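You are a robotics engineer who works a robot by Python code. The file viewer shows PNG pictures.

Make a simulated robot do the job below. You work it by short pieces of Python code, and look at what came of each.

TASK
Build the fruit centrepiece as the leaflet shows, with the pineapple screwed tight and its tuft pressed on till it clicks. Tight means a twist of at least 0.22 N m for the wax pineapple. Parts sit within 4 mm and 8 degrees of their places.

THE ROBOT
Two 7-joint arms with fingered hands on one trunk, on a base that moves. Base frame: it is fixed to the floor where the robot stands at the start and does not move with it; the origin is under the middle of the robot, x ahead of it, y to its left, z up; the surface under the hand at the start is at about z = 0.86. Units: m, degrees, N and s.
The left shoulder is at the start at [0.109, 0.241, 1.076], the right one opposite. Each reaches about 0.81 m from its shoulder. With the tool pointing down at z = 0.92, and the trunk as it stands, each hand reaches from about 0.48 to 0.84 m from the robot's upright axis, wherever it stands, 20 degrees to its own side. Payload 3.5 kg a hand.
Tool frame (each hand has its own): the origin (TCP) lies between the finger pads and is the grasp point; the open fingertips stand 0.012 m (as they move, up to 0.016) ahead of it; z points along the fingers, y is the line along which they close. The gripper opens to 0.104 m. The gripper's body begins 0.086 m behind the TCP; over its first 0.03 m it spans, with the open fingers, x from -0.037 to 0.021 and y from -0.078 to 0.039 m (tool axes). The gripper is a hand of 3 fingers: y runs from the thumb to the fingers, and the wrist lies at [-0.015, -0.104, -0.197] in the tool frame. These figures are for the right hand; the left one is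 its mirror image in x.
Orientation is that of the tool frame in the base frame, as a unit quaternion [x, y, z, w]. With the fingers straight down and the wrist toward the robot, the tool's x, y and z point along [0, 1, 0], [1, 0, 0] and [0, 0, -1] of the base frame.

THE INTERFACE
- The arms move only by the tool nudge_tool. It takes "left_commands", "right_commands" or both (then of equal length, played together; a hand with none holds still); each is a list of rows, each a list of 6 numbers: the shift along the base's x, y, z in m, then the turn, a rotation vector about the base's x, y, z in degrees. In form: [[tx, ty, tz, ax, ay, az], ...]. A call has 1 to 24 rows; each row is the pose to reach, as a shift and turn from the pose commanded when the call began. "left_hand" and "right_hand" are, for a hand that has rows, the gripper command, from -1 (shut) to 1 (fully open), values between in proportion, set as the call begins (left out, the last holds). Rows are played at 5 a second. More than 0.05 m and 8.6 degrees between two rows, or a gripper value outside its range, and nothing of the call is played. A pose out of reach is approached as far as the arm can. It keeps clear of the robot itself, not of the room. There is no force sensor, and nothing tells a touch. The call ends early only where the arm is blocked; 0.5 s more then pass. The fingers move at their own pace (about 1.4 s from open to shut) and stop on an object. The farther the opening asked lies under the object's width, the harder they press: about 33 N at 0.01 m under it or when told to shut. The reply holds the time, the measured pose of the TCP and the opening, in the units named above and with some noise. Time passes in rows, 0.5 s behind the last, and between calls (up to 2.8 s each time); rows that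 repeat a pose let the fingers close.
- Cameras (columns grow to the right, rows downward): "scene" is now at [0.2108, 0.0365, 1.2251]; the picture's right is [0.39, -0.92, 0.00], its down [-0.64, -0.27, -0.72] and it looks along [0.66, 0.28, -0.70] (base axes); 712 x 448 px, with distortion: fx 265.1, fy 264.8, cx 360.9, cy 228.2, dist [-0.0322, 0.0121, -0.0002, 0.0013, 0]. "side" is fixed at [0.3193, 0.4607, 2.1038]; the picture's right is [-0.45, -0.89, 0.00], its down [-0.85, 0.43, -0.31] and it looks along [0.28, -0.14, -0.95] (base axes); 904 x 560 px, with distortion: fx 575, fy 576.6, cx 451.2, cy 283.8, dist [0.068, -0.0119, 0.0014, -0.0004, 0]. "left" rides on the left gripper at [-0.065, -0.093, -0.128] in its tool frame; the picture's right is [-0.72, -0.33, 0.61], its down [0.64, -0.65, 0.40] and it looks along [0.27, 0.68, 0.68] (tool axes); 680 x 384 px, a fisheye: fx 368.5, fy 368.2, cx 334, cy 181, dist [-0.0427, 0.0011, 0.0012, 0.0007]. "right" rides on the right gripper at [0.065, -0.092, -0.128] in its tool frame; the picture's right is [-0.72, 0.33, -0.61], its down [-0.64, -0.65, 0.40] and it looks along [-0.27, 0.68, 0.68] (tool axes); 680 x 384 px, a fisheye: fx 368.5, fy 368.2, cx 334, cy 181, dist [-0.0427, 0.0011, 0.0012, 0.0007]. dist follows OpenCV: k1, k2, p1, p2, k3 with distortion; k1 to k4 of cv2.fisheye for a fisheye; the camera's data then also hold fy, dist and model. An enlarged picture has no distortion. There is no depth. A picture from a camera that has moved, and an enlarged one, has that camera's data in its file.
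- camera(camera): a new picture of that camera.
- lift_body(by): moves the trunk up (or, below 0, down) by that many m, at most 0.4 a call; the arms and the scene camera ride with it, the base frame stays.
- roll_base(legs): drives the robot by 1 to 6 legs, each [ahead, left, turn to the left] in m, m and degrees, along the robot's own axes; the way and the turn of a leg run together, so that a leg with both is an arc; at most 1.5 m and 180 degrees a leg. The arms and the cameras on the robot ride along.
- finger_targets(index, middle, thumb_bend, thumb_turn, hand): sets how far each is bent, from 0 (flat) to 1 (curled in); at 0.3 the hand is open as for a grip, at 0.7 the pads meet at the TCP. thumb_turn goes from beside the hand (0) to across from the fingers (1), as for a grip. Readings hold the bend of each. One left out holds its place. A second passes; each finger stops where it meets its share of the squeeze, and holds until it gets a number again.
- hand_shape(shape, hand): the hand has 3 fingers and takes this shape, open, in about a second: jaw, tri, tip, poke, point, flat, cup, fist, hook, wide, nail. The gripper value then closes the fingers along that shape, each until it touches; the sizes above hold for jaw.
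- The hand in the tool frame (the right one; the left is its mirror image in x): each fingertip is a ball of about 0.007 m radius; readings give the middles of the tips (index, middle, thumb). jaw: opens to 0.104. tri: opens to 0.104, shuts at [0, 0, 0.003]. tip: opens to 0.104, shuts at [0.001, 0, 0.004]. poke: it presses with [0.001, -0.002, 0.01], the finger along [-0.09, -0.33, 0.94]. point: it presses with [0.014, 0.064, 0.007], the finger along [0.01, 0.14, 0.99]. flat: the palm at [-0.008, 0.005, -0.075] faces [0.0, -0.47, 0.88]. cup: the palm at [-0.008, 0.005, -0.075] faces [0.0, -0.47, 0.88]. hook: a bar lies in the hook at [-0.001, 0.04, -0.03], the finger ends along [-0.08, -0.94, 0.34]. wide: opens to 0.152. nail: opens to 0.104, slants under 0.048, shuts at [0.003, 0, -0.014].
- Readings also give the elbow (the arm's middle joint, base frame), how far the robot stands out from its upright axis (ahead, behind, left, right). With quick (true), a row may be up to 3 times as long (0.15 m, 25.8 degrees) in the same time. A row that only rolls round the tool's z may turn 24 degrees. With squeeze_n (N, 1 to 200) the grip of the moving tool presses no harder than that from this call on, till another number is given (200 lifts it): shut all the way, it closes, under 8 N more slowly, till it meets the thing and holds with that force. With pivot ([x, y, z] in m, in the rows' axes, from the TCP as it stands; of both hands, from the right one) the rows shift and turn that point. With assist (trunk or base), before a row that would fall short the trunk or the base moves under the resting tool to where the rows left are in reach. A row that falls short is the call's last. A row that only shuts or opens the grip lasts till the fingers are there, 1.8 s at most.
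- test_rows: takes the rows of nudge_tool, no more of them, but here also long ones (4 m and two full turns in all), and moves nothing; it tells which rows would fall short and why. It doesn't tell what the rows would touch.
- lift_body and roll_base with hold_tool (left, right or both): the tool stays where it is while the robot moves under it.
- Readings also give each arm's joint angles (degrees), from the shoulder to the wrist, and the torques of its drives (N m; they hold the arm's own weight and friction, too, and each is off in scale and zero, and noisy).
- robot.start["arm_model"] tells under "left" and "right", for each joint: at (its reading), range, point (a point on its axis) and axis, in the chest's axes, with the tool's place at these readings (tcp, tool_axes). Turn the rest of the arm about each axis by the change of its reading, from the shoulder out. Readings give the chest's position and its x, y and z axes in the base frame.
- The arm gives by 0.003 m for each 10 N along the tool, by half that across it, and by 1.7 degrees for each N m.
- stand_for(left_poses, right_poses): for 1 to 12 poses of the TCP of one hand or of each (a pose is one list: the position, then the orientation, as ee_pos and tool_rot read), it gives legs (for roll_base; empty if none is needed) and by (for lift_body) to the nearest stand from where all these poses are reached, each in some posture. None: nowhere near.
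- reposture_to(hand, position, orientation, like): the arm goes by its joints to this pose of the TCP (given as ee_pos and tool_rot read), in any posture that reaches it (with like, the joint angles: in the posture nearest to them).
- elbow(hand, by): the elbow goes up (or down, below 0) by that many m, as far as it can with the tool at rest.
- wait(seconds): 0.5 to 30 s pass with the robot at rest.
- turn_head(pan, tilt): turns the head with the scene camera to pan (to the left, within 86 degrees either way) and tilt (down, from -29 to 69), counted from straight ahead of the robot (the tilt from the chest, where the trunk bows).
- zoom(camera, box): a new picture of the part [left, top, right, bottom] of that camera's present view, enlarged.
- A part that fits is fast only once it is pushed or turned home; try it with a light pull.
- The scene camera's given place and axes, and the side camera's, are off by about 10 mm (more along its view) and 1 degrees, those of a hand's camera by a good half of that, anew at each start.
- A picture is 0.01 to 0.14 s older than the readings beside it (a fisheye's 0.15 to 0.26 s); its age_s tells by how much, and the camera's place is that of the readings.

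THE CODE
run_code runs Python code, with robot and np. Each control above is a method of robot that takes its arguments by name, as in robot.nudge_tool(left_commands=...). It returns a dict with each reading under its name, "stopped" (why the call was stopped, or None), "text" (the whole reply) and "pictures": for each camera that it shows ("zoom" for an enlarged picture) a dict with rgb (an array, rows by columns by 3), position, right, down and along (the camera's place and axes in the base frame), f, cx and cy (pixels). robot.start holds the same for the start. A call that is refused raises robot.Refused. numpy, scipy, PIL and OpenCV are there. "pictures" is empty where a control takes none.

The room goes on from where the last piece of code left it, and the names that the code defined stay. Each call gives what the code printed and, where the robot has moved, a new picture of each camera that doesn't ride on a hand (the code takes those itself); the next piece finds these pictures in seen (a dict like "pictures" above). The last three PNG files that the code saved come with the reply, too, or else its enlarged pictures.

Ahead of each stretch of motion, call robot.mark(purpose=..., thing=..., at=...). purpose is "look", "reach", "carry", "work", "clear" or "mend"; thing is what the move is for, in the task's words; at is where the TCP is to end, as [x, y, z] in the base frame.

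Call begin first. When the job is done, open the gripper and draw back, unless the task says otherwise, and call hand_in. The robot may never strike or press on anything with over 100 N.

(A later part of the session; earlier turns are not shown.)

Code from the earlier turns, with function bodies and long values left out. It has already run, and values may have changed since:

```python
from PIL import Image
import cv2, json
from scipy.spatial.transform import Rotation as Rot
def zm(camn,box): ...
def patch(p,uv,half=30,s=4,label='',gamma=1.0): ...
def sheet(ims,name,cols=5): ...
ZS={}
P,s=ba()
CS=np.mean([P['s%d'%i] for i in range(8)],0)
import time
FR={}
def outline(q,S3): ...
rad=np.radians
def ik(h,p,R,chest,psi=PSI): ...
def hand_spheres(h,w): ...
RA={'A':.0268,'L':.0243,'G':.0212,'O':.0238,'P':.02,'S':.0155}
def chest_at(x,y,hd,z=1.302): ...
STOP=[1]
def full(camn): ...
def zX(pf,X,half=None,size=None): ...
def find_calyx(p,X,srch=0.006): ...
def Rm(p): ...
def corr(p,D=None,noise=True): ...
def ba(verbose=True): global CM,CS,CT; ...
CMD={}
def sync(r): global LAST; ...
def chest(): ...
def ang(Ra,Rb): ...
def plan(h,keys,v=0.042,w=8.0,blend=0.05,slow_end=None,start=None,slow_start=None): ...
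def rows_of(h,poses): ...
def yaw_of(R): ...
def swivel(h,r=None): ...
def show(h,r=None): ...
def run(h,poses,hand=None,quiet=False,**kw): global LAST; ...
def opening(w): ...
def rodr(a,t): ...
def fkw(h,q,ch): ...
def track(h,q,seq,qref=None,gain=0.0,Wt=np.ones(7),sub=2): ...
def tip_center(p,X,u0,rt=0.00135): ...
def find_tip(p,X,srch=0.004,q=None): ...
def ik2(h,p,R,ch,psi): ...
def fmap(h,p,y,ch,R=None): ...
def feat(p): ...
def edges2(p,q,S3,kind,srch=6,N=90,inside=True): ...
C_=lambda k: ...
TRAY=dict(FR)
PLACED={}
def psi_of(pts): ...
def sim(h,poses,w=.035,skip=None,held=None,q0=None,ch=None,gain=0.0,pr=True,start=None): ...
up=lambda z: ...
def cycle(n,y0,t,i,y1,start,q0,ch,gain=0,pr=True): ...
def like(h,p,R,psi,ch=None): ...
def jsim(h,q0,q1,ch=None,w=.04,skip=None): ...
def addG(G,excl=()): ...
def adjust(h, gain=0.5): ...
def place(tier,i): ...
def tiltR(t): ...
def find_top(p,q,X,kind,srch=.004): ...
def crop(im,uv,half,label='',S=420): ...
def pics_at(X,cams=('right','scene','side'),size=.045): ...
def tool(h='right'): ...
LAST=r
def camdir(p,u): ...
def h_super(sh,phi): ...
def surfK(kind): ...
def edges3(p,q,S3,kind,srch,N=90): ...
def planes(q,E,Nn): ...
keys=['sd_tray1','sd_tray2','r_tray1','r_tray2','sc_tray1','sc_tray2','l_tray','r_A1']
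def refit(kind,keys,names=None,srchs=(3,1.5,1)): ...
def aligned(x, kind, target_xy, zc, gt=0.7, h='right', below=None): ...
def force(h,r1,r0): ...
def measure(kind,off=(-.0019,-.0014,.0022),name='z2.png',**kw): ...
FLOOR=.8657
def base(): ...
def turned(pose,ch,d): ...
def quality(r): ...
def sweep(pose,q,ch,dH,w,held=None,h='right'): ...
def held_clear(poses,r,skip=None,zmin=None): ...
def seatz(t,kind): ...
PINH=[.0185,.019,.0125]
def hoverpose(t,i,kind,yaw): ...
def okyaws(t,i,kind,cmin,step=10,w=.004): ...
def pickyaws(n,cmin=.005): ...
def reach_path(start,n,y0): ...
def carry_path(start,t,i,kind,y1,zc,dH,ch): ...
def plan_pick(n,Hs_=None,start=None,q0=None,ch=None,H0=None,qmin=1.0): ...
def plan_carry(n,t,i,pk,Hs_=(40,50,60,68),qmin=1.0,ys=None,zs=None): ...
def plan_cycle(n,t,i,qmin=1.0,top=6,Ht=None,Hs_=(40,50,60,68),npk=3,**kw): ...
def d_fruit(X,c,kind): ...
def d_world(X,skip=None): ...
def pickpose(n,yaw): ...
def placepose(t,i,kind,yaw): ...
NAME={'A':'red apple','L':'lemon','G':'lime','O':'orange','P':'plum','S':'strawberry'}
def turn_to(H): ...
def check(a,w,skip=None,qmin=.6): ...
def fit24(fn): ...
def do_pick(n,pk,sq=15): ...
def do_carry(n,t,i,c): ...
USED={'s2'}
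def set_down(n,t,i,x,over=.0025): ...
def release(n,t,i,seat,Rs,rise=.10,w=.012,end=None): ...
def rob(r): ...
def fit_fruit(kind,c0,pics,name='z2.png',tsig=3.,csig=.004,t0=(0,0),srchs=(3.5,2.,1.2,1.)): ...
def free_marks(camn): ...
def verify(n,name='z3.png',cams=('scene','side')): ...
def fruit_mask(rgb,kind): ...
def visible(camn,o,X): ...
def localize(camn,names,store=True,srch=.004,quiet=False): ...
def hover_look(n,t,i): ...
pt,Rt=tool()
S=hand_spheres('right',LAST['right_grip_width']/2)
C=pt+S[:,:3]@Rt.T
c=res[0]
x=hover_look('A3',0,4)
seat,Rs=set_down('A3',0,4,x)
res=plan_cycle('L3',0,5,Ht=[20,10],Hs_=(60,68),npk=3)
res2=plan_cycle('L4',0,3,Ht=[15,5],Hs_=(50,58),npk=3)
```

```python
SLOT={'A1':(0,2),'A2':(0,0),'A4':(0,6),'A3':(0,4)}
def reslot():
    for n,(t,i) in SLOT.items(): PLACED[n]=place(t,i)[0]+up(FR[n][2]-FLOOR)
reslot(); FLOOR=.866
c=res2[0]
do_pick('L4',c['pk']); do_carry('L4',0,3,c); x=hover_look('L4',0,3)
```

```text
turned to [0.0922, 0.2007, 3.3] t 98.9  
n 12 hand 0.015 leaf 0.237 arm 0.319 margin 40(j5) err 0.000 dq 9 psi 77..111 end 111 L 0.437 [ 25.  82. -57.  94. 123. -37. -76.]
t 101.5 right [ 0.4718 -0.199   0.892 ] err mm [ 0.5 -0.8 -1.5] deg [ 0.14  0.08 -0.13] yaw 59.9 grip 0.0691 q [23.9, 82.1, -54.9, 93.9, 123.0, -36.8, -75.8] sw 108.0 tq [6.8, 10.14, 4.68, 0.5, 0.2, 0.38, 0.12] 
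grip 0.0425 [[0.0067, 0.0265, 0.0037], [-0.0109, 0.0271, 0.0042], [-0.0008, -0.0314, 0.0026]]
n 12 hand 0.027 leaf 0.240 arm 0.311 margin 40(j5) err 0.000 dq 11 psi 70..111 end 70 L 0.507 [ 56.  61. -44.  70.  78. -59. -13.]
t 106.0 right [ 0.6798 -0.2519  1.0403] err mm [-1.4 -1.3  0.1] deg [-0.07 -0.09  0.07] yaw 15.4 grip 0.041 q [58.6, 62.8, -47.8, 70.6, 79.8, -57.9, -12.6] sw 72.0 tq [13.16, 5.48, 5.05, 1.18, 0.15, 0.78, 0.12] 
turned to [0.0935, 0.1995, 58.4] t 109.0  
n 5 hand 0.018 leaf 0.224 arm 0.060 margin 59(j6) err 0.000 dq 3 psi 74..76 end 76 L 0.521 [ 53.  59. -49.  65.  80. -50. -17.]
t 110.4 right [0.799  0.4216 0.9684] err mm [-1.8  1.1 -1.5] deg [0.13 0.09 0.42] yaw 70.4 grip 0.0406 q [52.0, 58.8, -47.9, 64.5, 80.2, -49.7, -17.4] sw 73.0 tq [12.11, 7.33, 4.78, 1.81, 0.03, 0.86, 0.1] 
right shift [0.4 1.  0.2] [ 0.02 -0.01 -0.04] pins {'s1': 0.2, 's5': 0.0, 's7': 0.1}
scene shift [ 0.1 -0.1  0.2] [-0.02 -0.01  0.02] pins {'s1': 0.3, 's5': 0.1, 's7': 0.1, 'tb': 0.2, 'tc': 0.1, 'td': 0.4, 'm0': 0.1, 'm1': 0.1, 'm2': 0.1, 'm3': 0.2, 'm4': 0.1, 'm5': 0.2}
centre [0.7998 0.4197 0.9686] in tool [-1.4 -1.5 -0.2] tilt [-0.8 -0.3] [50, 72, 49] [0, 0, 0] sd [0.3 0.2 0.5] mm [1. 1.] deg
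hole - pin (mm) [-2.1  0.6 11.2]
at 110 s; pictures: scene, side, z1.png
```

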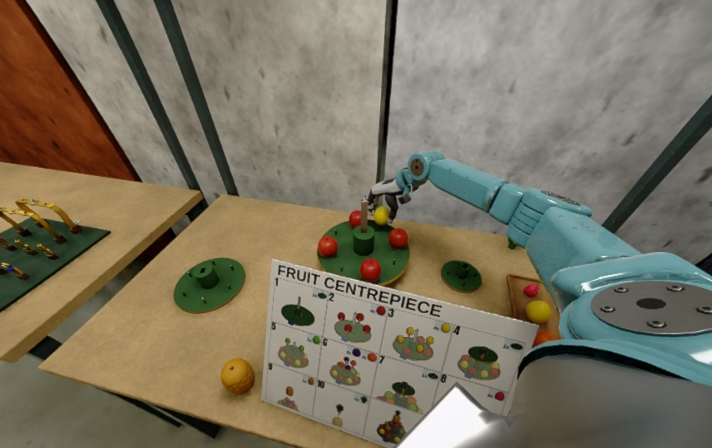

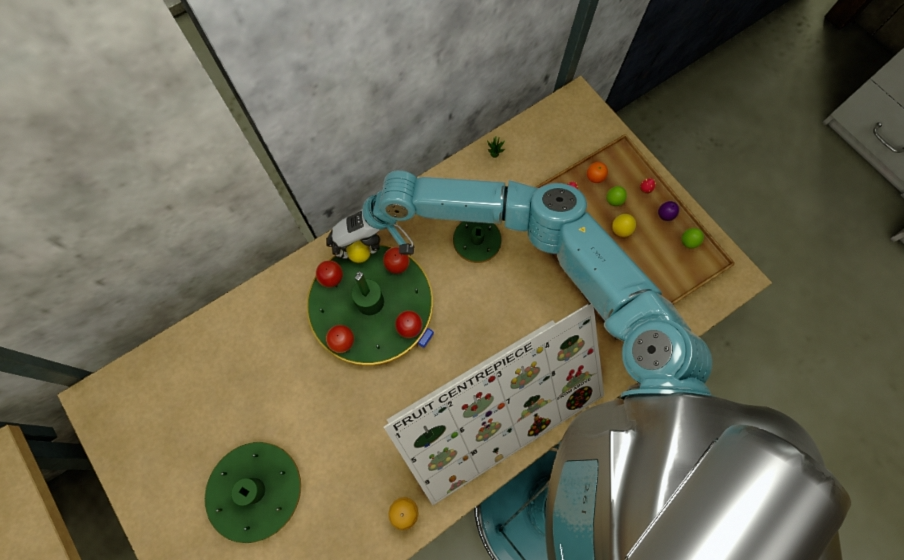

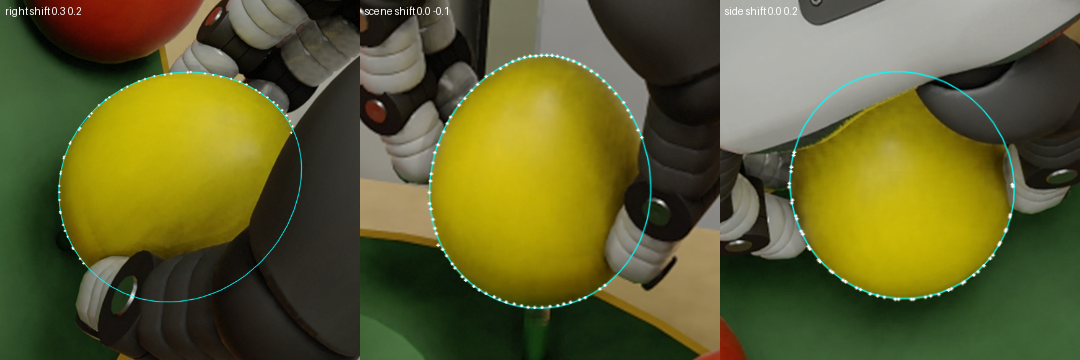

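```python
def leafcheck(name='z2.png'):
    z=zm('side',[375,280,625,470]); a=ZS['sd_leaf']; ims=[]
    for u in [(105,437),(731,68)]:
        ims+=[patch(a,u,60,2,'start'),patch(z,u,60,2,'now')]
    sheet(ims,name,4)
leafcheck()
```

```text
at 110 s; pictures: z2.png
```

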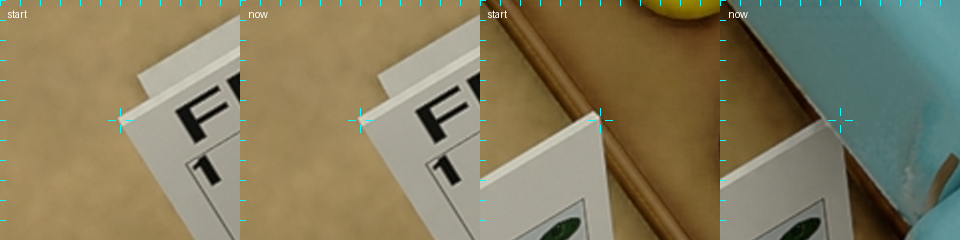

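```python
_rel=release
def release(n,t,i,seat,Rs,**kw):
    SLOT[n]=(t,i); _rel(n,t,i,seat,Rs,**kw)
seat,Rs=set_down('L4',0,3,x)
release('L4',0,3,seat,Rs,rise=.10,w=.007); verify('L4'); verify('A3',None); verify('A1',None)
print([(y,round(c*1000)) for y,c in okyaws(0,5,'L',.003)])
for H in [60,68,74]:
    ch=chest_at(.0935,.2,H); print(H,[(y,fmap('right',placepose(0,5,'L',y)[0],y,ch)) for y in [-30,-10,10,30]])
```

```text
t 112.5 right [0.8011 0.4208 0.938 ] err mm [-1.9  1.2  0.2] deg [ 0.14 -0.22 -0.04] yaw 70.0 grip 0.0406 q [49.3, 56.6, -47.4, 60.6, 81.4, -46.0, -20.7] sw 73.0 tq [11.27, 6.73, 3.78, 1.83, 0.24, 0.16, 0.16] 
centre [0.8015 0.4181 0.9386] in tool [-1.3 -2.4 -0.7] tilt [-0.7 -0. ] [38, 56, 49] [0, 0, 0] sd [0.6 0.2 1.2] mm [1.2 1.3] deg
F [-1.7 -0.8 -0.5] off place (mm) [-0.5 -0.6 -0.3]
t 115.2 right [0.8018 0.4191 1.0403] err mm [-1.2 -0.5  0. ] deg [ 0.03 -0.2  -0.04] yaw 70.0 grip 0.0575 q [57.1, 62.4, -45.0, 70.0, 79.2, -58.4, -13.2] sw 69.0 tq [12.62, 6.29, 5.29, 1.32, 0.13, 0.75, 0.05] 
scene shift [0.1 0.  0.1] [-0.   -0.01  0.01] pins {'s1': 0.2, 's5': 0.2, 's7': 0.1, 'tb': 0.3, 'tc': 0.1, 'td': 0.3, 'm0': 0.0, 'm1': 0.0, 'm2': 0.0, 'm3': 0.2, 'm4': 0.1, 'm5': 0.2}
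L4 off (mm) [-0.1 -0.5 -2. ] tilt [-0.2  0.2] [64, 90] [0, 0] sd [0.4 0.2 0.7] mm [1.1 1.2] deg
A3 off (mm) [ 0.6  0.2 -1.7] tilt [ 0.3 -0.2] [46, 90] [1, 1] sd [0.4 0.2 0.6] mm [0.4 0.5] deg
A1 off (mm) [-0.1 -0.6 -1.6] tilt [-0.   0.3] [88, 90] [1, 1] sd [0.4 0.2 0.6] mm [0.4 0.5] deg
[(-60, 4), (-40, 4), (-30, 3), (-10, 4), (0, 6), (10, 5), (20, 6), (30, 8), (130, 8), (140, 5), (150, 5), (160, 6), (170, 3)]
60 [(-30, '111111111111111111 L0.58'), (-10, 'xxxxxxxx1111111111 L0.55'), (10, 'xxxxxxxxx11111111. L0.53'), (30, 'xxxxxxxxx11111111. L0.51')]
68 [(-30, 'xxxxxxxx1111111111 L0.55'), (-10, 'xxxxxxxx111111111. L0.52'), (10, 'xxxxxxxx111111111. L0.50'), (30, 'xxxxxxxxx11111111. L0.48')]
74 [(-30, 'xxxxxxxx111111111. L0.53'), (-10, 'xxxxxxxx111111111. L0.50'), (10, 'xxxxxxxxx1111111.. L0.48'), (30, 'xxxxxxxxx1111111.. L0.46')]
at 115 s; pictures: scene, side, z2.png, z3.png
```

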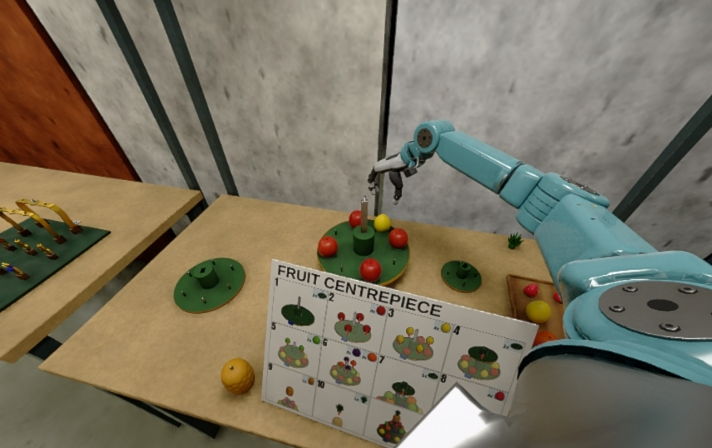

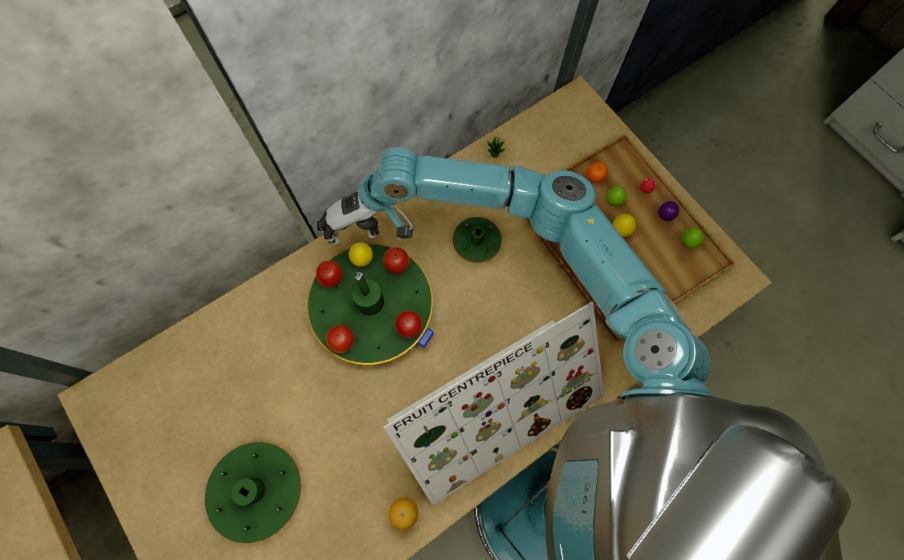

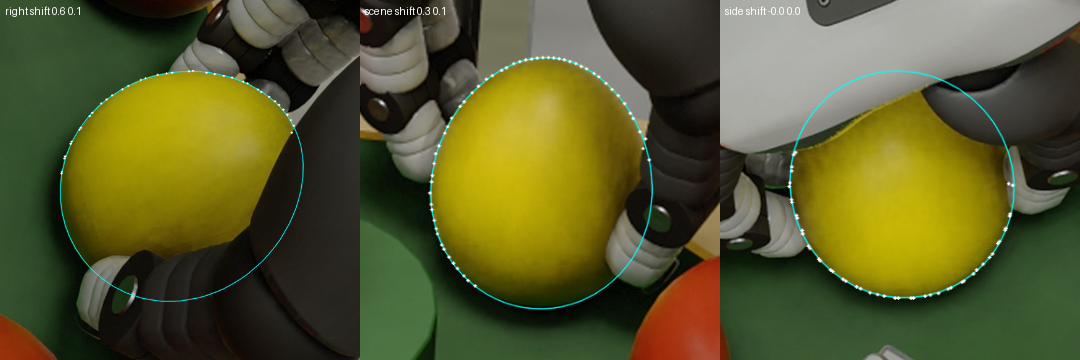

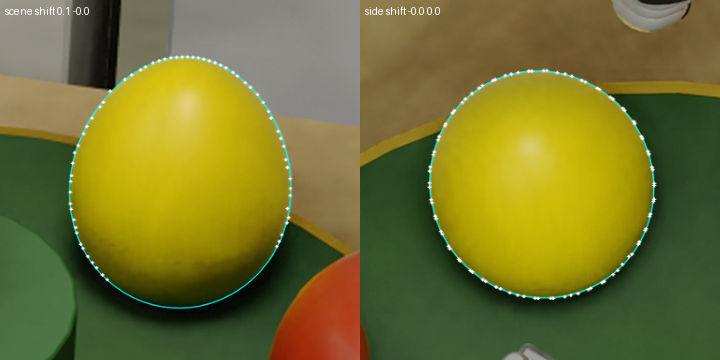

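```python
ZT1,ZT2=.9855,1.045
def place(tier,i):
    a0=np.degrees(np.angle(np.mean([complex(*(P['s%d'%k]-CS)[:2])*np.exp(-1j*rad(45*k)) for k in range(8)])))
    if tier==0: return np.r_[P['s%d'%i][:2],CS[2]-.020],a0+45*i
    nm='uv'[tier-1]+str(i)
    if nm in P: return P[nm]-up(PINH[tier]),None
    if tier==1: r,a,z=.0662,a0+30+60*i,ZT1
    if tier==2: r,a,z=.0382,a0+45+90*i,ZT2
    return np.array([CS[0]+r*np.cos(rad(a)),CS[1]+r*np.sin(rad(a)),z]),a
PINH[0]=.020; reslot()
t0=time.time(); res=plan_cycle('L3',0,5,Ht=[10,0],Hs_=(62,68),npk=3,qmin=.6,zs=[1.16]); print(time.time()-t0)
```

```text
L3 (0, 5) pick H 10 yaw 60 ql 2.0 clr 10 psi 96 | place H 62 yaw 20 zc 1.16 ql 0.8 clr 6 psi 66 | cost 14.9 [ 55.  39. -54.  69.  26. -72.  69.]
L3 (0, 5) pick H 10 yaw 60 ql 2.0 clr 10 psi 96 | place H 68 yaw 20 zc 1.16 ql 0.8 clr 6 psi 71 | cost 15.3 [ 49.  50. -50.  77.  28. -74.  73.]
3.5328495502471924
at 115 s; pictures: none, as the robot has not moved
```

```python
c=res[1]
do_pick('L3',c['pk']); do_carry('L3',0,5,c); x=hover_look('L3',0,5)
```

```text
turned to [0.0933, 0.1958, 10.0] t 117.9  
n 13 hand 0.010 leaf 0.105 arm 0.193 margin 30(j4) err 0.000 dq 9 psi 73..97 end 97 L 0.397 [ 27.  74. -53. 105.  87. -34. -33.]
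t 120.8 right [ 0.5319 -0.0563  0.8937] err mm [-0.3 -1.1  0.2] deg [-0.17 -0.19 -0.13] yaw 59.9 grip 0.0679 q [25.6, 73.5, -51.5, 105.8, 86.0, -34.3, -32.4] sw 94.0 tq [7.31, 7.62, 4.52, 1.68, 0.07, 0.76, 0.16] 
grip 0.0424 [[0.0061, 0.0259, 0.0041], [-0.0105, 0.0257, 0.0042], [-0.0001, -0.0324, 0.0039]]
n 18 hand 0.016 leaf 0.109 arm 0.193 margin 15(j6) err 0.000 dq 12 psi 59..96 end 59 L 0.466 [  71.   52.  -43.   85.   37. -100.   59.]
t 126.4 right [ 0.7258 -0.1579  1.1611] err mm [0.1 0.2 1.1] deg [-0.16 -0.2   0.31] yaw -37.7 grip 0.0389 q [71.9, 53.2, -44.4, 85.6, 37.9, -99.9, 59.8] sw 60.0 tq [14.81, 3.27, 4.69, 1.19, -0.65, 0.72, 0.02] 
turned to [0.0931, 0.1981, 67.9] t 129.2  
n 9 hand 0.018 leaf 0.144 arm 0.039 margin 16(j6) err 0.000 dq 4 psi 61..70 end 70 L 0.479 [ 51.  52. -49.  81.  30. -78.  72.]
t 132.3 right [0.7314 0.546  0.9697] err mm [ 2.8  1.5 -0.2] deg [ 0.06 -0.32  0.11] yaw 20.1 grip 0.0396 q [51.5, 51.5, -49.2, 81.2, 29.8, -77.8, 71.5] sw 69.0 tq [13.93, 5.15, 4.75, 1.55, -0.72, 0.39, 0.14] 
right no pins
scene shift [-0.3 -0.2  0.1] [-0.01 -0.    0.01] pins {'s1': 0.0, 's7': 0.3, 'tc': 0.1, 'td': 0.2, 'm0': 0.1, 'm1': 0.2, 'm2': 0.1, 'm3': 0.1, 'm4': 0.1, 'm5': 0.0}
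centre [0.7272 0.54   0.9676] in tool [-4.2 -6.   2.1] tilt [-2.2  0.5] [49, 50, 18] [0, 0, 0] sd [0.6 0.3 0.8] mm [1.6 1.4] deg
hole - pin (mm) [-1.  -3.5 10.1]
at 132 s; pictures: scene, side, z1.png
```

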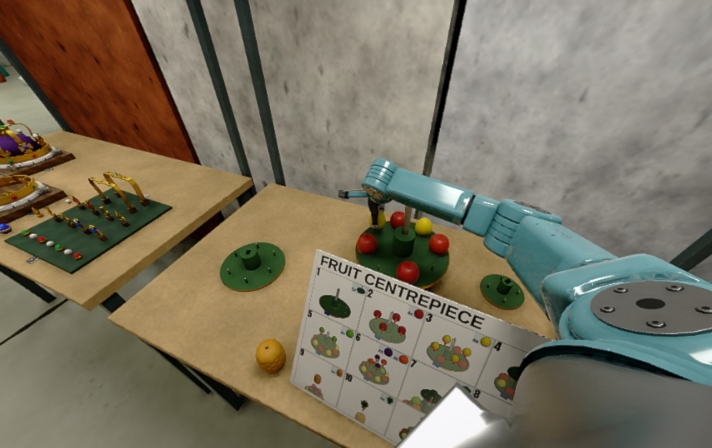

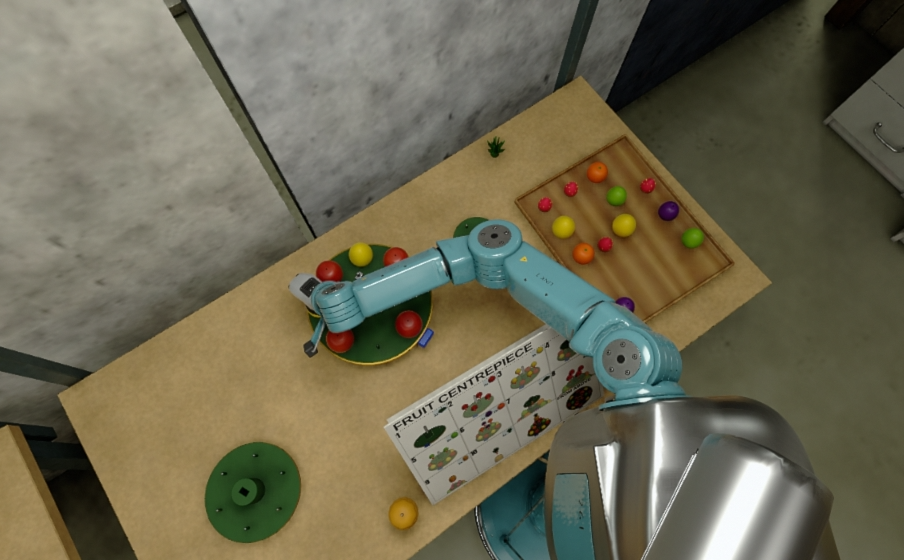

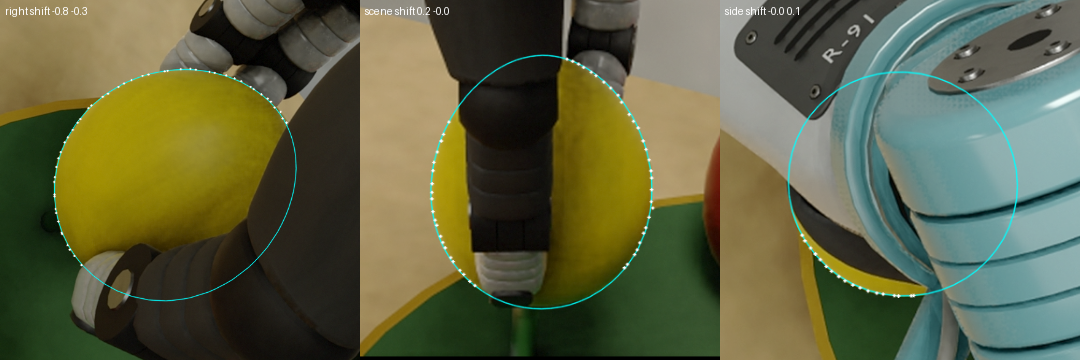

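```python
def release(n,t,i,seat,Rs,rise=.10,w=.008,end=None):
    kind=n[0]; SLOT[n]=(t,i); ft=np.array(LAST['right_fingertips']); dy=np.clip((ft[:2,1].mean()+ft[2,1])/2+.001,-.004,.004); s2=seat+Rs@[0,dy,0]
    keys=[(s2+up(.004),Rs),(s2+up(rise),Rs)]+([] if end is None else end)
    robot.mark(purpose='clear',thing=NAME[kind],at=list(map(float,keys[-1][0]))); reslot()
    if t==0: USED.add('s%d'%i)
    else: USED.add('uv'[t-1]+str(i))
    a=[CMD['right']]+plan('right',keys,blend=[.002,.04,.04,.04],slow_start=.008,slow_end=.014); run('right',a,hand=opening(2*RA[kind]+w))
seat,Rs=set_down('L3',0,5,x)
release('L3',0,5,seat,Rs,rise=.19,w=.007); verify('L3'); verify('A3',None); verify('A4',None)
t0=time.time(); res=plan_cycle('L1',0,7,Ht=[50,44],Hs_=(),npk=3,qmin=.6); res2=plan_cycle('L2',0,7,Ht=[40,30],Hs_=(52,),npk=2,qmin=.6); print(time.time()-t0)
```

```text
t 134.2 right [0.7307 0.5475 0.9382] err mm [1.3 0.4 0.7] deg [-0.1   0.02  0.11] yaw 20.1 grip 0.0396 q [48.7, 49.9, -49.5, 78.0, 27.3, -72.6, 73.4] sw 70.0 tq [11.81, 4.79, 4.42, 1.29, -0.57, 0.55, 0.12] 
centre [0.7281 0.5431 0.9368] in tool [-3.3 -4.   1.3] tilt [-0.6  0.4] [48, 46, 28] [0, 0, 0] sd [0.6 0.3 1.3] mm [1.7 1.5] deg
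F [ 0.2 -0.8 -3.5] off place (mm) [ 0.1  0.7 -0.6]
t 137.4 right [0.7268 0.546  1.1314] err mm [-0.2 -0.3  1.5] deg [-0.1   0.02  0.11] yaw 20.1 grip 0.0576 q [66.4, 54.0, -43.3, 88.3, 36.8, -96.5, 63.2] sw 61.0 tq [13.08, 3.32, 4.46, 1.32, -0.59, 0.62, 0.08] 
scene shift [-0.3 -0.1  0.1] [-0.   -0.    0.01] pins {'s1': 0.1, 's7': 0.2, 'tb': 0.1, 'tc': 0.2, 'td': 0.1, 'm0': 0.1, 'm1': 0.1, 'm2': 0.1, 'm3': 0.1, 'm4': 0.2, 'm5': 0.1}
L3 off (mm) [-0.   0.5 -0.3] tilt [-0.  -0.1] [66, 60] [0, 0] sd [0.4 0.2 0.8] mm [1.3 1.5] deg
A3 off (mm) [ 0.5 -0.2  0.3] tilt [-0.2  0.7] [44, 0] [1, 0] sd [2.5 1.1 2.1] mm [0.6 0.8] deg
A4 off (mm) [-0.2 -0.2  1.1] tilt [ 0.3 -0.1] [78, 90] [1, 1] sd [0.3 0.2 0.6] mm [0.4 0.4] deg
26.16572070121765
at 137 s; pictures: scene, side, z2.png, z3.png
```

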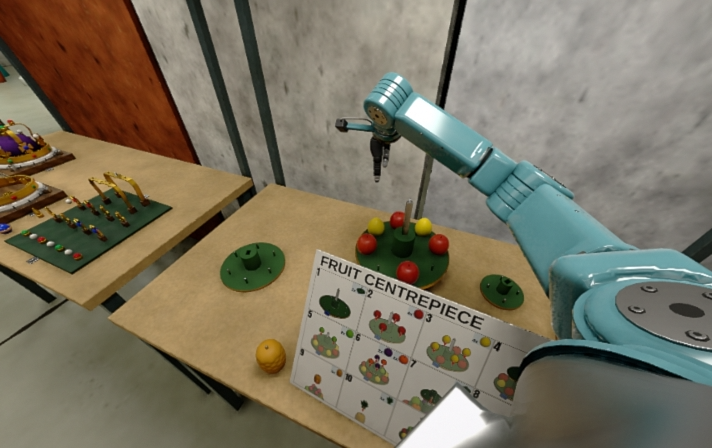

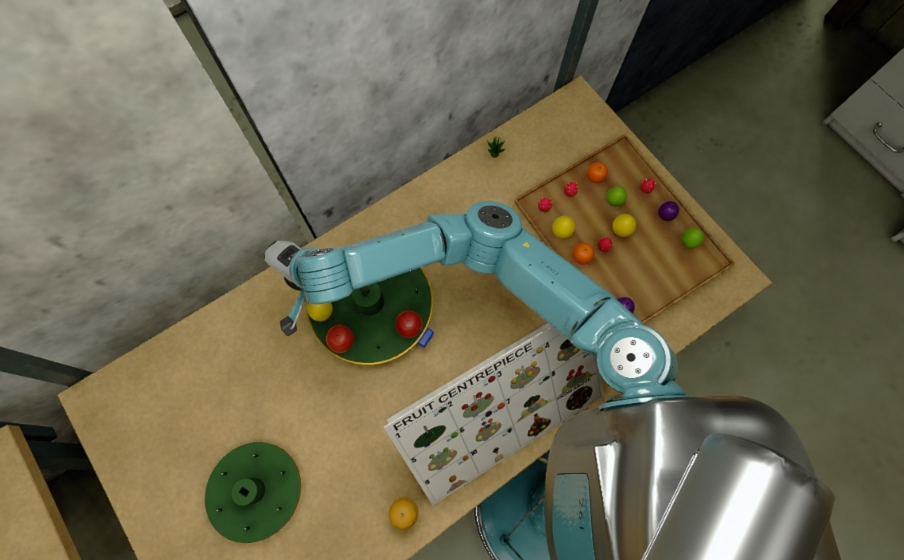

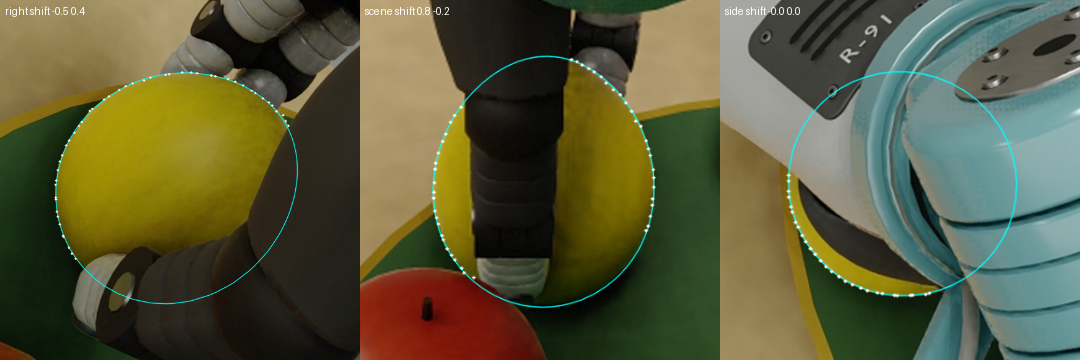

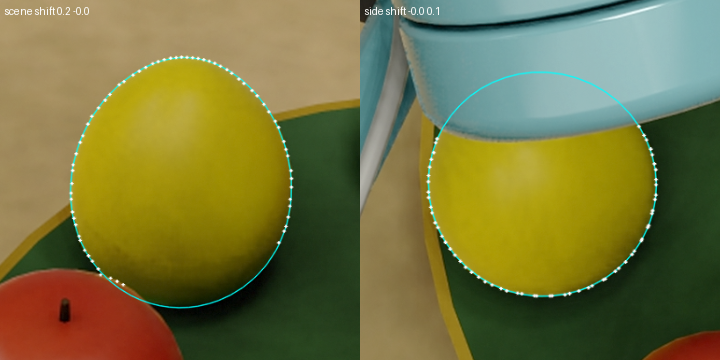

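```python
print([(y,round(c*1000)) for y,c in okyaws(0,7,'L',.003)]); print([(y,round(c*1000)) for y,c in okyaws(0,1,'L',.003)])
for H in [44,52]:
    ch=chest_at(.0935,.2,H); print(H,[(y,fmap('right',placepose(0,7,'L',y)[0],y,ch)) for y in [50,70,90,110]])
for n in ['L1','L2']:
    pks=plan_pick(n,[44,35],qmin=.6); print(n,[(p['H'],p['y'],round(p['ql'],1),round(p['psi']),round(p['c']*1000)) for p in pks])
pk=sorted(plan_pick('L1',[44],qmin=.6),key=lambda p:-p['ql'])[0]; c0=TRAY.pop('L1')
for y in [60,90,110]:
  for zc in [1.05,1.10]:
    a=carry_path(pk['pose'],0,7,'L',y,zc,0,pk['ch']); print(y,zc,end=' '); r1=sim('right',a+[placepose(0,7,'L',y)],.025,q0=pk['q'],ch=pk['ch']); print('   held',held_clear(a[3:-3],.028))
TRAY['L1']=c0
```

```text
[(-50, 6), (-40, 4), (80, 4), (90, 6), (100, 5), (110, 6), (120, 8)]
[(-50, 8), (-40, 5), (-30, 5), (-20, 6), (-10, 3), (0, 3), (10, 5), (40, 5), (50, 10), (60, 15), (70, 15), (80, 15), (90, 14), (100, 13), (110, 8), (120, 4), (140, 4), (150, 4), (170, 4)]
44 [(50, '.xxxxxxxxxx111111. L0.45'), (70, '.xxxxxxxxx1111111. L0.46'), (90, 'xxxxxxxxxx1111111. L0.48'), (110, 'xxxxxxxxxx1111111. L0.51')]
52 [(50, '.xxxxxxxxx1111111. L0.41'), (70, 'xxxxxxxxxx1111111. L0.43'), (90, 'xxxxxxxxxx1111111. L0.45'), (110, 'xxxxxxxxxx1111111. L0.48')]
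L1 [(44, -70, np.float64(0.6), 111, 6), (44, -60, np.float64(1.0), 115, 7), (44, -50, np.float64(1.2), 120, 8), (44, -40, np.float64(1.4), 125, 11), (44, -30, np.float64(1.5), 130, 14), (44, -20, np.float64(1.4), 134, 12), (44, -10, np.float64(1.4), 137, 7), (44, 30, np.float64(1.5), 131, 7), (44, 40, np.float64(1.3), 133, 12), (35, -50, np.float64(1.1), 96, 8), (35, -40, np.float64(1.4), 101, 11), (35, -30, np.float64(1.4), 107, 14), (35, -20, np.float64(1.4), 112, 12), (35, -10, np.float64(1.4), 117, 7), (35, 30, np.float64(1.3), 127, 7), (35, 40, np.float64(1.4), 129, 12), (35, 60, np.float64(0.7), 126, 8), (35, 70, np.float64(0.8), 124, 7), (35, 80, np.float64(1.1), 121, 6), (35, 90, np.float64(1.2), 117, 6)]
L2 [(44, -40, np.float64(1.0), 152, 7), (44, -30, np.float64(1.0), 152, 5), (44, -20, np.float64(1.1), 149, 7), (44, -10, np.float64(1.1), 142, 5), (44, 0, np.float64(1.3), 136, 6), (44, 10, np.float64(1.2), 133, 8), (44, 20, np.float64(1.2), 135, 14), (44, 30, np.float64(1.4), 143, 16), (44, 40, np.float64(1.4), 161, 16), (44, 50, np.float64(1.1), 178, 16), (35, -40, np.float64(1.4), 138, 7), (35, -30, np.float64(1.4), 141, 5), (35, -20, np.float64(1.4), 143, 7), (35, -10, np.float64(1.3), 142, 5), (35, 0, np.float64(1.4), 138, 6), (35, 10, np.float64(1.4), 133, 8), (35, 20, np.float64(1.4), 132, 14), (35, 30, np.float64(1.4), 144, 16)]
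60 1.05 n 22 hand 0.007 leaf 0.021 arm -0.041 margin 13(j4) err 0.000 dq 21 psi 49..137 end 49 L 0.448 [ 43.  28. -45.  91.  31. -68.  26.]
   held 0.04466894960050556
60 1.1 n 23 hand 0.007 leaf 0.021 arm 0.069 margin -5(j1) err 0.030 dq 48 psi 100..137 end 133 L 0.426 [-71. 151.  37.  97.  43. -27.  91.]
   held 0.04546182866315414
90 1.05 n 23 hand 0.010 leaf 0.059 arm 0.083 margin -5(j1) err 0.033 dq 29 psi 125..144 end 135 L 0.452 [-71. 149.  35.  90. 117.  -8.  -9.]
   held 0.0450625617628779
90 1.1 n 24 hand 0.010 leaf 0.059 arm 0.080 margin -5(j1) err 0.028 dq 60 psi 126..152 end 137 L 0.455 [-71. 151.  34.  89. 126.  -7. -16.]
   held 0.04586087226726071
110 1.05 n 23 hand 0.010 leaf 0.065 arm 0.060 margin -6(j2) err 0.034 dq 30 psi 131..155 end 141 L 0.480 [-71. 153.  31.  81.  -0.  22.  96.]
   held 0.046653059805961586
110 1.1 n 25 hand 0.010 leaf 0.076 arm 0.062 margin -7(j2) err 0.035 dq 30 psi 128..154 end 143 L 0.479 [-70. 154.  29.  81.   4.  22.  93.]
   held 0.04568561755698053
at 137 s; pictures: none, as the robot has not moved
```

```python
def with_psi(psi):
    Q,E,W,S=ik('right',*CMD['right'],chest(),rad(np.array([float(psi)]))); return Q[0],E[0][2]-LAST['right_elbow'][2]
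def plan_cycle(n,t,i,qmin=1.0,top=5,Ht=None,Hs_=(40,50,60,68),npk=3,q0=None,**kw):
    pks=plan_pick(n,Ht,qmin=qmin,q0=q0); res=[]; ys=kw.pop('ys',None) or okyaws(t,i,n[0],[.0045,.003,.0015][t]); c0=TRAY.pop(n)
    try:
        for H in sorted({p['H'] for p in pks}):
            for pk in sorted([p for p in pks if p['H']==H],key=lambda p:p['cost']-p['ql']*.5-60*min(p['c'],.01))[:npk]: res+=plan_carry(n,t,i,pk,Hs_,qmin,ys,**kw)
    finally: TRAY[n]=c0
    res.sort(key=lambda r:r['cost']+r['pk']['cost']-1.5*min(r['ql'],r['pk']['ql'],1.6)-100*min(r['c'],.008))
    for r in res[:top]: print(n,(t,i),'pick H %.0f yaw %d ql %.1f clr %.0f psi %.0f | place H %.0f yaw %d zc %.2f ql %.1f clr %.0f psi %.0f | cost %.1f'%(r['pk']['H'],r['pk']['y'],r['pk']['ql'],r['pk']['c']*1000,r['pk']['psi'],r['H'],r['y'],r['zc'],r['ql'],r['c']*1000,r['psi'],r['cost']+r['pk']['cost']),r['q'].round(0))
    return res
RS={}
for psi in [75,88]:
    q,dz=with_psi(psi); print('psi',psi,q.round(0),dz)
    RS[psi]=plan_cycle('L1',0,7,Ht=[46],Hs_=(),npk=4,qmin=.7,q0=q,ys=[(90,.006),(110,.006),(120,.008)],zs=[1.05])
    plan_cycle('L2',0,7,Ht=[15],Hs_=(50,58),npk=2,qmin=.7,q0=q,ys=[(90,.006),(120,.008)],zs=[1.05,1.1],top=2)
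```

```text
psi 75 [ 81.  59. -66.  88.  47. -89.  71.] 0.04123742851964618
L2 (0, 7) pick H 15 yaw -20 ql 1.4 clr 7 psi 107 | place H 58 yaw 90 zc 1.05 ql 1.5 clr 6 psi 90 | cost 13.2 [ 60.  62. -76.  98.  68. -39.   7.]
L2 (0, 7) pick H 15 yaw -20 ql 1.4 clr 7 psi 107 | place H 50 yaw 90 zc 1.05 ql 1.5 clr 6 psi 83 | cost 13.3 [ 63.  49. -76.  89.  70. -43.  -0.]
psi 88 [ 98.  61. -91.  88.  56. -82.  77.] 0.08182903329891933
L1 (0, 7) pick H 46 yaw 40 ql 1.3 clr 12 psi 126 | place H 46 yaw 90 zc 1.05 ql 1.5 clr 6 psi 91 | cost 10.3 [ 73.  43. -90.  84.  77. -38.  -1.]
L1 (0, 7) pick H 46 yaw 40 ql 1.3 clr 12 psi 126 | place H 46 yaw 110 zc 1.05 ql 0.9 clr 6 psi 88 | cost 10.3 [ 72.  39. -86.  73. 101. -45. -42.]
L2 (0, 7) pick H 15 yaw -20 ql 1.4 clr 7 psi 113 | place H 58 yaw 90 zc 1.05 ql 1.5 clr 6 psi 103 | cost 13.2 [  79.   62. -102.   98.   71.  -30.   13.]
L2 (0, 7) pick H 15 yaw -20 ql 1.4 clr 7 psi 113 | place H 50 yaw 90 zc 1.05 ql 1.5 clr 6 psi 100 | cost 13.3 [  80.   49. -101.   89.   77.  -32.    5.]
at 137 s; pictures: none, as the robot has not moved
```

```python
robot.mark(purpose='reach',thing='lemon',at=pickpose('L1',40)[0].tolist())
r=robot.elbow(hand='right',by=0.08); LAST=r; STOP[0]+=1; show('right')
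res=plan_cycle('L1',0,7,Ht=[46,42],Hs_=(),npk=4,qmin=.7,ys=[(90,.006),(120,.008)],zs=[1.05])
```

```text
t 139.0 right [0.727  0.5465 1.1312] err mm [-0.   0.2  1.3] deg [-0.1   0.02  0.11] yaw 20.1 grip 0.0576 q [97.7, 61.4, -90.0, 88.3, 55.5, -82.5, 76.5] sw 87.0 tq [13.19, -0.26, 5.85, -0.56, -0.59, 0.32, 0.05] 
L1 (0, 7) pick H 46 yaw 40 ql 1.3 clr 12 psi 126 | place H 46 yaw 90 zc 1.05 ql 1.5 clr 6 psi 90 | cost 10.3 [ 73.  43. -89.  84.  77. -38.  -1.]
L1 (0, 7) pick H 42 yaw -10 ql 1.5 clr 7 psi 124 | place H 42 yaw 90 zc 1.05 ql 0.8 clr 6 psi 94 | cost 10.3 [ 78.  36. -96.  79.  83. -36.  -5.]
at 139 s; pictures: scene, side
```

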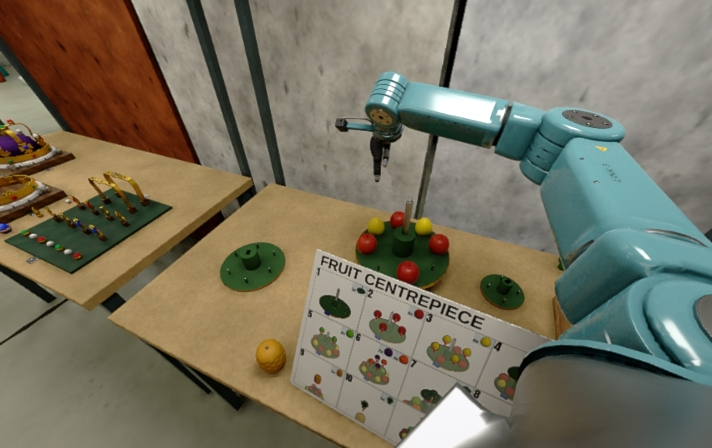

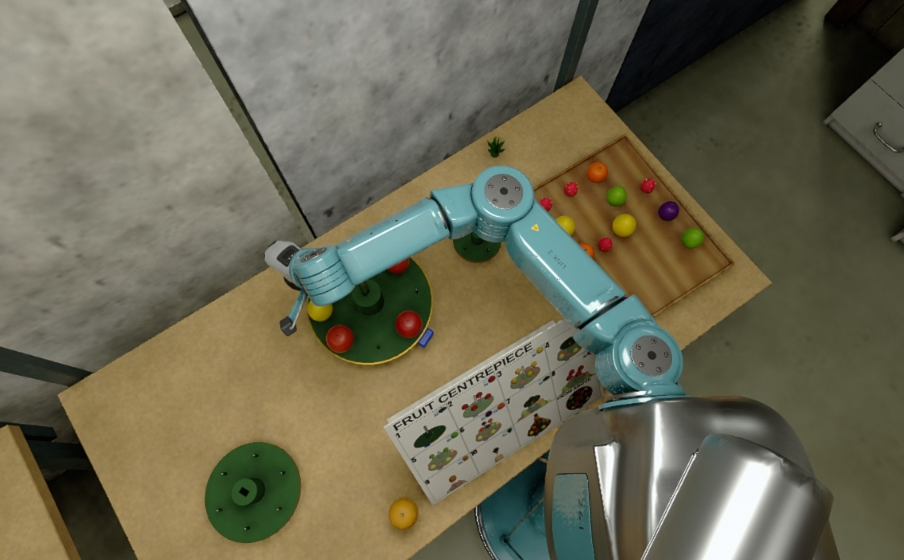

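```python
_plan=plan
def plan(h,keys,**kw):
    a=_plan(h,keys,**kw)
    if 23<len(a)<=28 and 'v' not in kw:
        for v,w in [(.045,8.3),(.049,8.5)]:
            b=_plan(h,keys,v=v,w=w,**kw)
            if len(b)<=23: return b
    return a
c=res[0]
do_pick('L1',c['pk']); do_carry('L1',0,7,c); x=hover_look('L1',0,7)
```

```text
turned to [0.093, 0.2007, 46.3] t 140.6  
n 16 hand 0.012 leaf 0.104 arm 0.133 margin 18(j3) err 0.000 dq 17 psi 89..127 end 127 L 0.408 [  85.  112. -129.  103.   81.   -7.   -0.]
t 144.2 right [ 0.6753 -0.025   0.8933] err mm [-0.3 -1.5 -0.2] deg [ 0.05  0.1  -0.21] yaw 39.8 grip 0.0687 q [85.6, 112.3, -128.4, 102.9, 83.1, -7.7, -2.2] sw 121.0 tq [1.16, 1.84, 3.98, -0.29, -0.12, 0.78, 0.15] 
grip 0.0418 [[0.0059, 0.0269, 0.0043], [-0.0111, 0.0277, 0.0043], [0.0001, -0.0312, 0.0036]]
n 22 hand 0.019 leaf 0.059 arm 0.071 margin 18(j4) err 0.000 dq 9 psi 88..124 end 90 L 0.458 [ 77.  45. -89.  88.  78. -41.   1.]
t 150.7 right [0.6024 0.4682 0.9707] err mm [-0.1 -1.5  0.8] deg [ 0.11 -0.11 -0.11] yaw 89.9 grip 0.0402 q [78.0, 45.1, -91.0, 88.0, 78.4, -40.4, 0.9] sw 92.0 tq [14.06, 1.06, 5.62, 0.32, -0.1, 0.94, 0.05] 
right no pins
scene shift [ 0.3 -0.1 -0. ] [ 0.    0.01 -0.01] pins {'s1': 0.1, 'tb': 0.0, 'tc': 0.1, 'td': 0.0, 'm0': 0.0, 'm1': 0.0, 'm2': 0.1, 'm3': 0.1, 'm4': 0.1, 'm5': 0.1}
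centre [0.6048 0.4647 0.9709] in tool [-2.4 -3.5 -0.2] tilt [-0.9  0.7] [52, 77, 39] [0, 0, 0] sd [0.3 0.2 0.6] mm [1. 1.] deg
hole - pin (mm) [ 0.2 -4.1 13.5]
at 151 s; pictures: scene, side, z1.png
```

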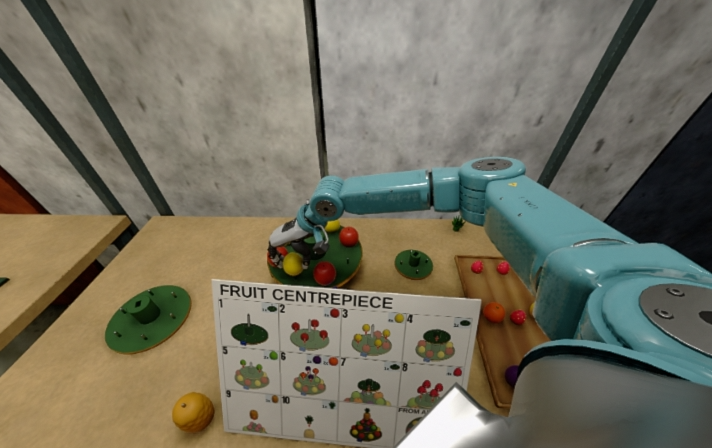

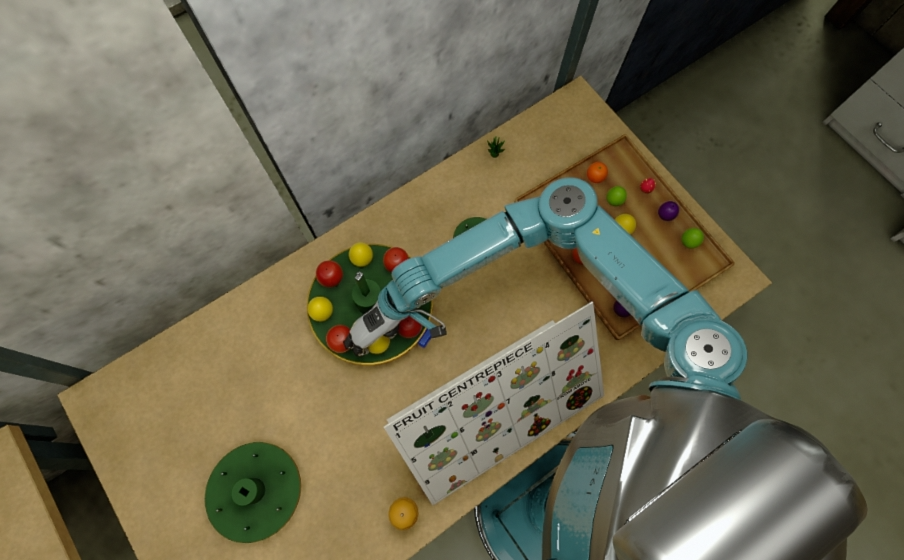

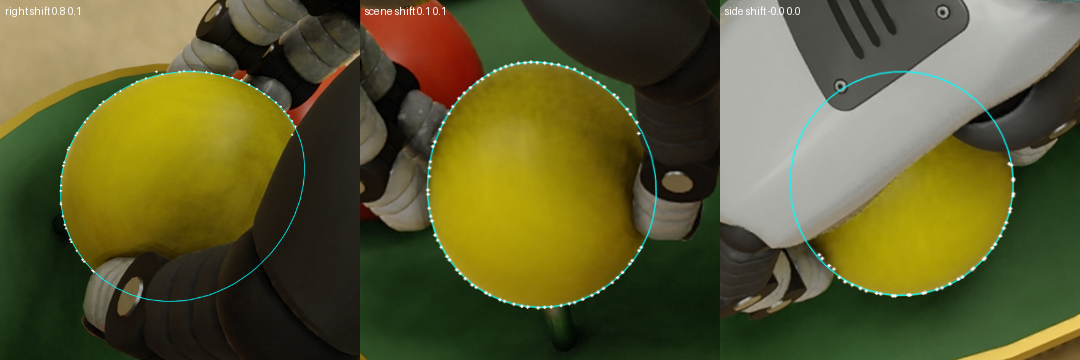

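```python
seat,Rs=set_down('L1',0,7,x); OFF=np.array([.002,.0025,0])
release('L1',0,7,seat,Rs,rise=.11,w=.007); verify('L1'); verify('A2',None); verify('A4',None)
res=plan_cycle('L2',0,1,Ht=[base()[2],36],Hs_=(),npk=4,qmin=.7,ys=[(60,.015),(70,.015),(80,.015)],zs=[1.05])
```

```text
t 152.6 right [0.6027 0.4723 0.9376] err mm [ 0.7 -1.3  3.6] deg [ 0.07 -0.22 -0.23] yaw 89.8 grip 0.0402 q [74.0, 43.0, -91.4, 84.5, 75.7, -36.2, 0.4] sw 93.0 tq [11.83, -0.16, 3.61, 0.86, 0.15, 0.47, 0.11] 
centre [0.6033 0.4686 0.9383] in tool [-0.7 -3.7 -0.7] tilt [ 0.4 -0.4] [42, 64, 39] [0, 0, 0] sd [0.4 0.3 1.1] mm [1.3 1.1] deg
F [-2.2  0.9 -4.1] off place (mm) [-0.9  0.2  0.8]
t 155.4 right [0.6012 0.4711 1.0474] err mm [-0.8 -1.   0.9] deg [ 0.07 -0.11 -0.11] yaw 89.9 grip 0.0574 q [84.7, 47.1, -87.5, 93.1, 81.0, -48.6, 3.4] sw 88.0 tq [14.33, 0.22, 6.18, -0.23, 0.03, 0.88, 0.0] 
scene shift [ 0.4 -0.  -0. ] [-0.    0.02 -0.  ] pins {'s1': 0.1, 'tb': 0.0, 'tc': 0.0, 'td': 0.1, 'm0': 0.1, 'm1': 0.0, 'm2': 0.1, 'm3': 0.0, 'm4': 0.1, 'm5': 0.0}
L1 off (mm) [-0.8  0.2  0.1] tilt [0.1 0.3] [82, 90] [0, 0] sd [0.3 0.2 0.7] mm [1.2 1. ] deg
A2 off (mm) [-0.5  0.4  1. ] tilt [-0.1  0.1] [89, 87] [1, 1] sd [0.3 0.2 0.7] mm [0.3 0.4] deg
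A4 off (mm) [ 0.  -0.   0.5] tilt [0.3 0.3] [73, 54] [1, 0] sd [0.3 0.2 0.7] mm [0.6 0.7] deg
L2 (0, 1) pick H 46 yaw 70 ql 1.1 clr 6 psi 110 | place H 46 yaw 80 zc 1.05 ql 1.1 clr 15 psi 92 | cost 8.4 [ 62.  62. -77.  91.  79. -38.  -7.]
L2 (0, 1) pick H 46 yaw 70 ql 1.1 clr 6 psi 110 | place H 46 yaw 70 zc 1.05 ql 1.1 clr 15 psi 89 | cost 8.4 [ 57.  62. -72.  95.  64. -40.  13.]
L2 (0, 1) pick H 46 yaw 70 ql 1.1 clr 6 psi 110 | place H 46 yaw 60 zc 1.05 ql 1.0 clr 15 psi 85 | cost 8.4 [ 52.  61. -66.  98.  51. -46.  30.]
L2 (0, 1) pick H 46 yaw 60 ql 0.8 clr 13 psi 108 | place H 46 yaw 60 zc 1.05 ql 0.8 clr 15 psi 85 | cost 8.4 [ 52.  61. -65.  98.  51. -46.  30.]
L2 (0, 1) pick H 46 yaw 60 ql 0.8 clr 13 psi 108 | place H 46 yaw 70 zc 1.05 ql 0.8 clr 15 psi 88 | cost 8.4 [ 56.  62. -71.  95.  64. -41.  13.]
at 155 s; pictures: scene, side, z2.png, z3.png
```

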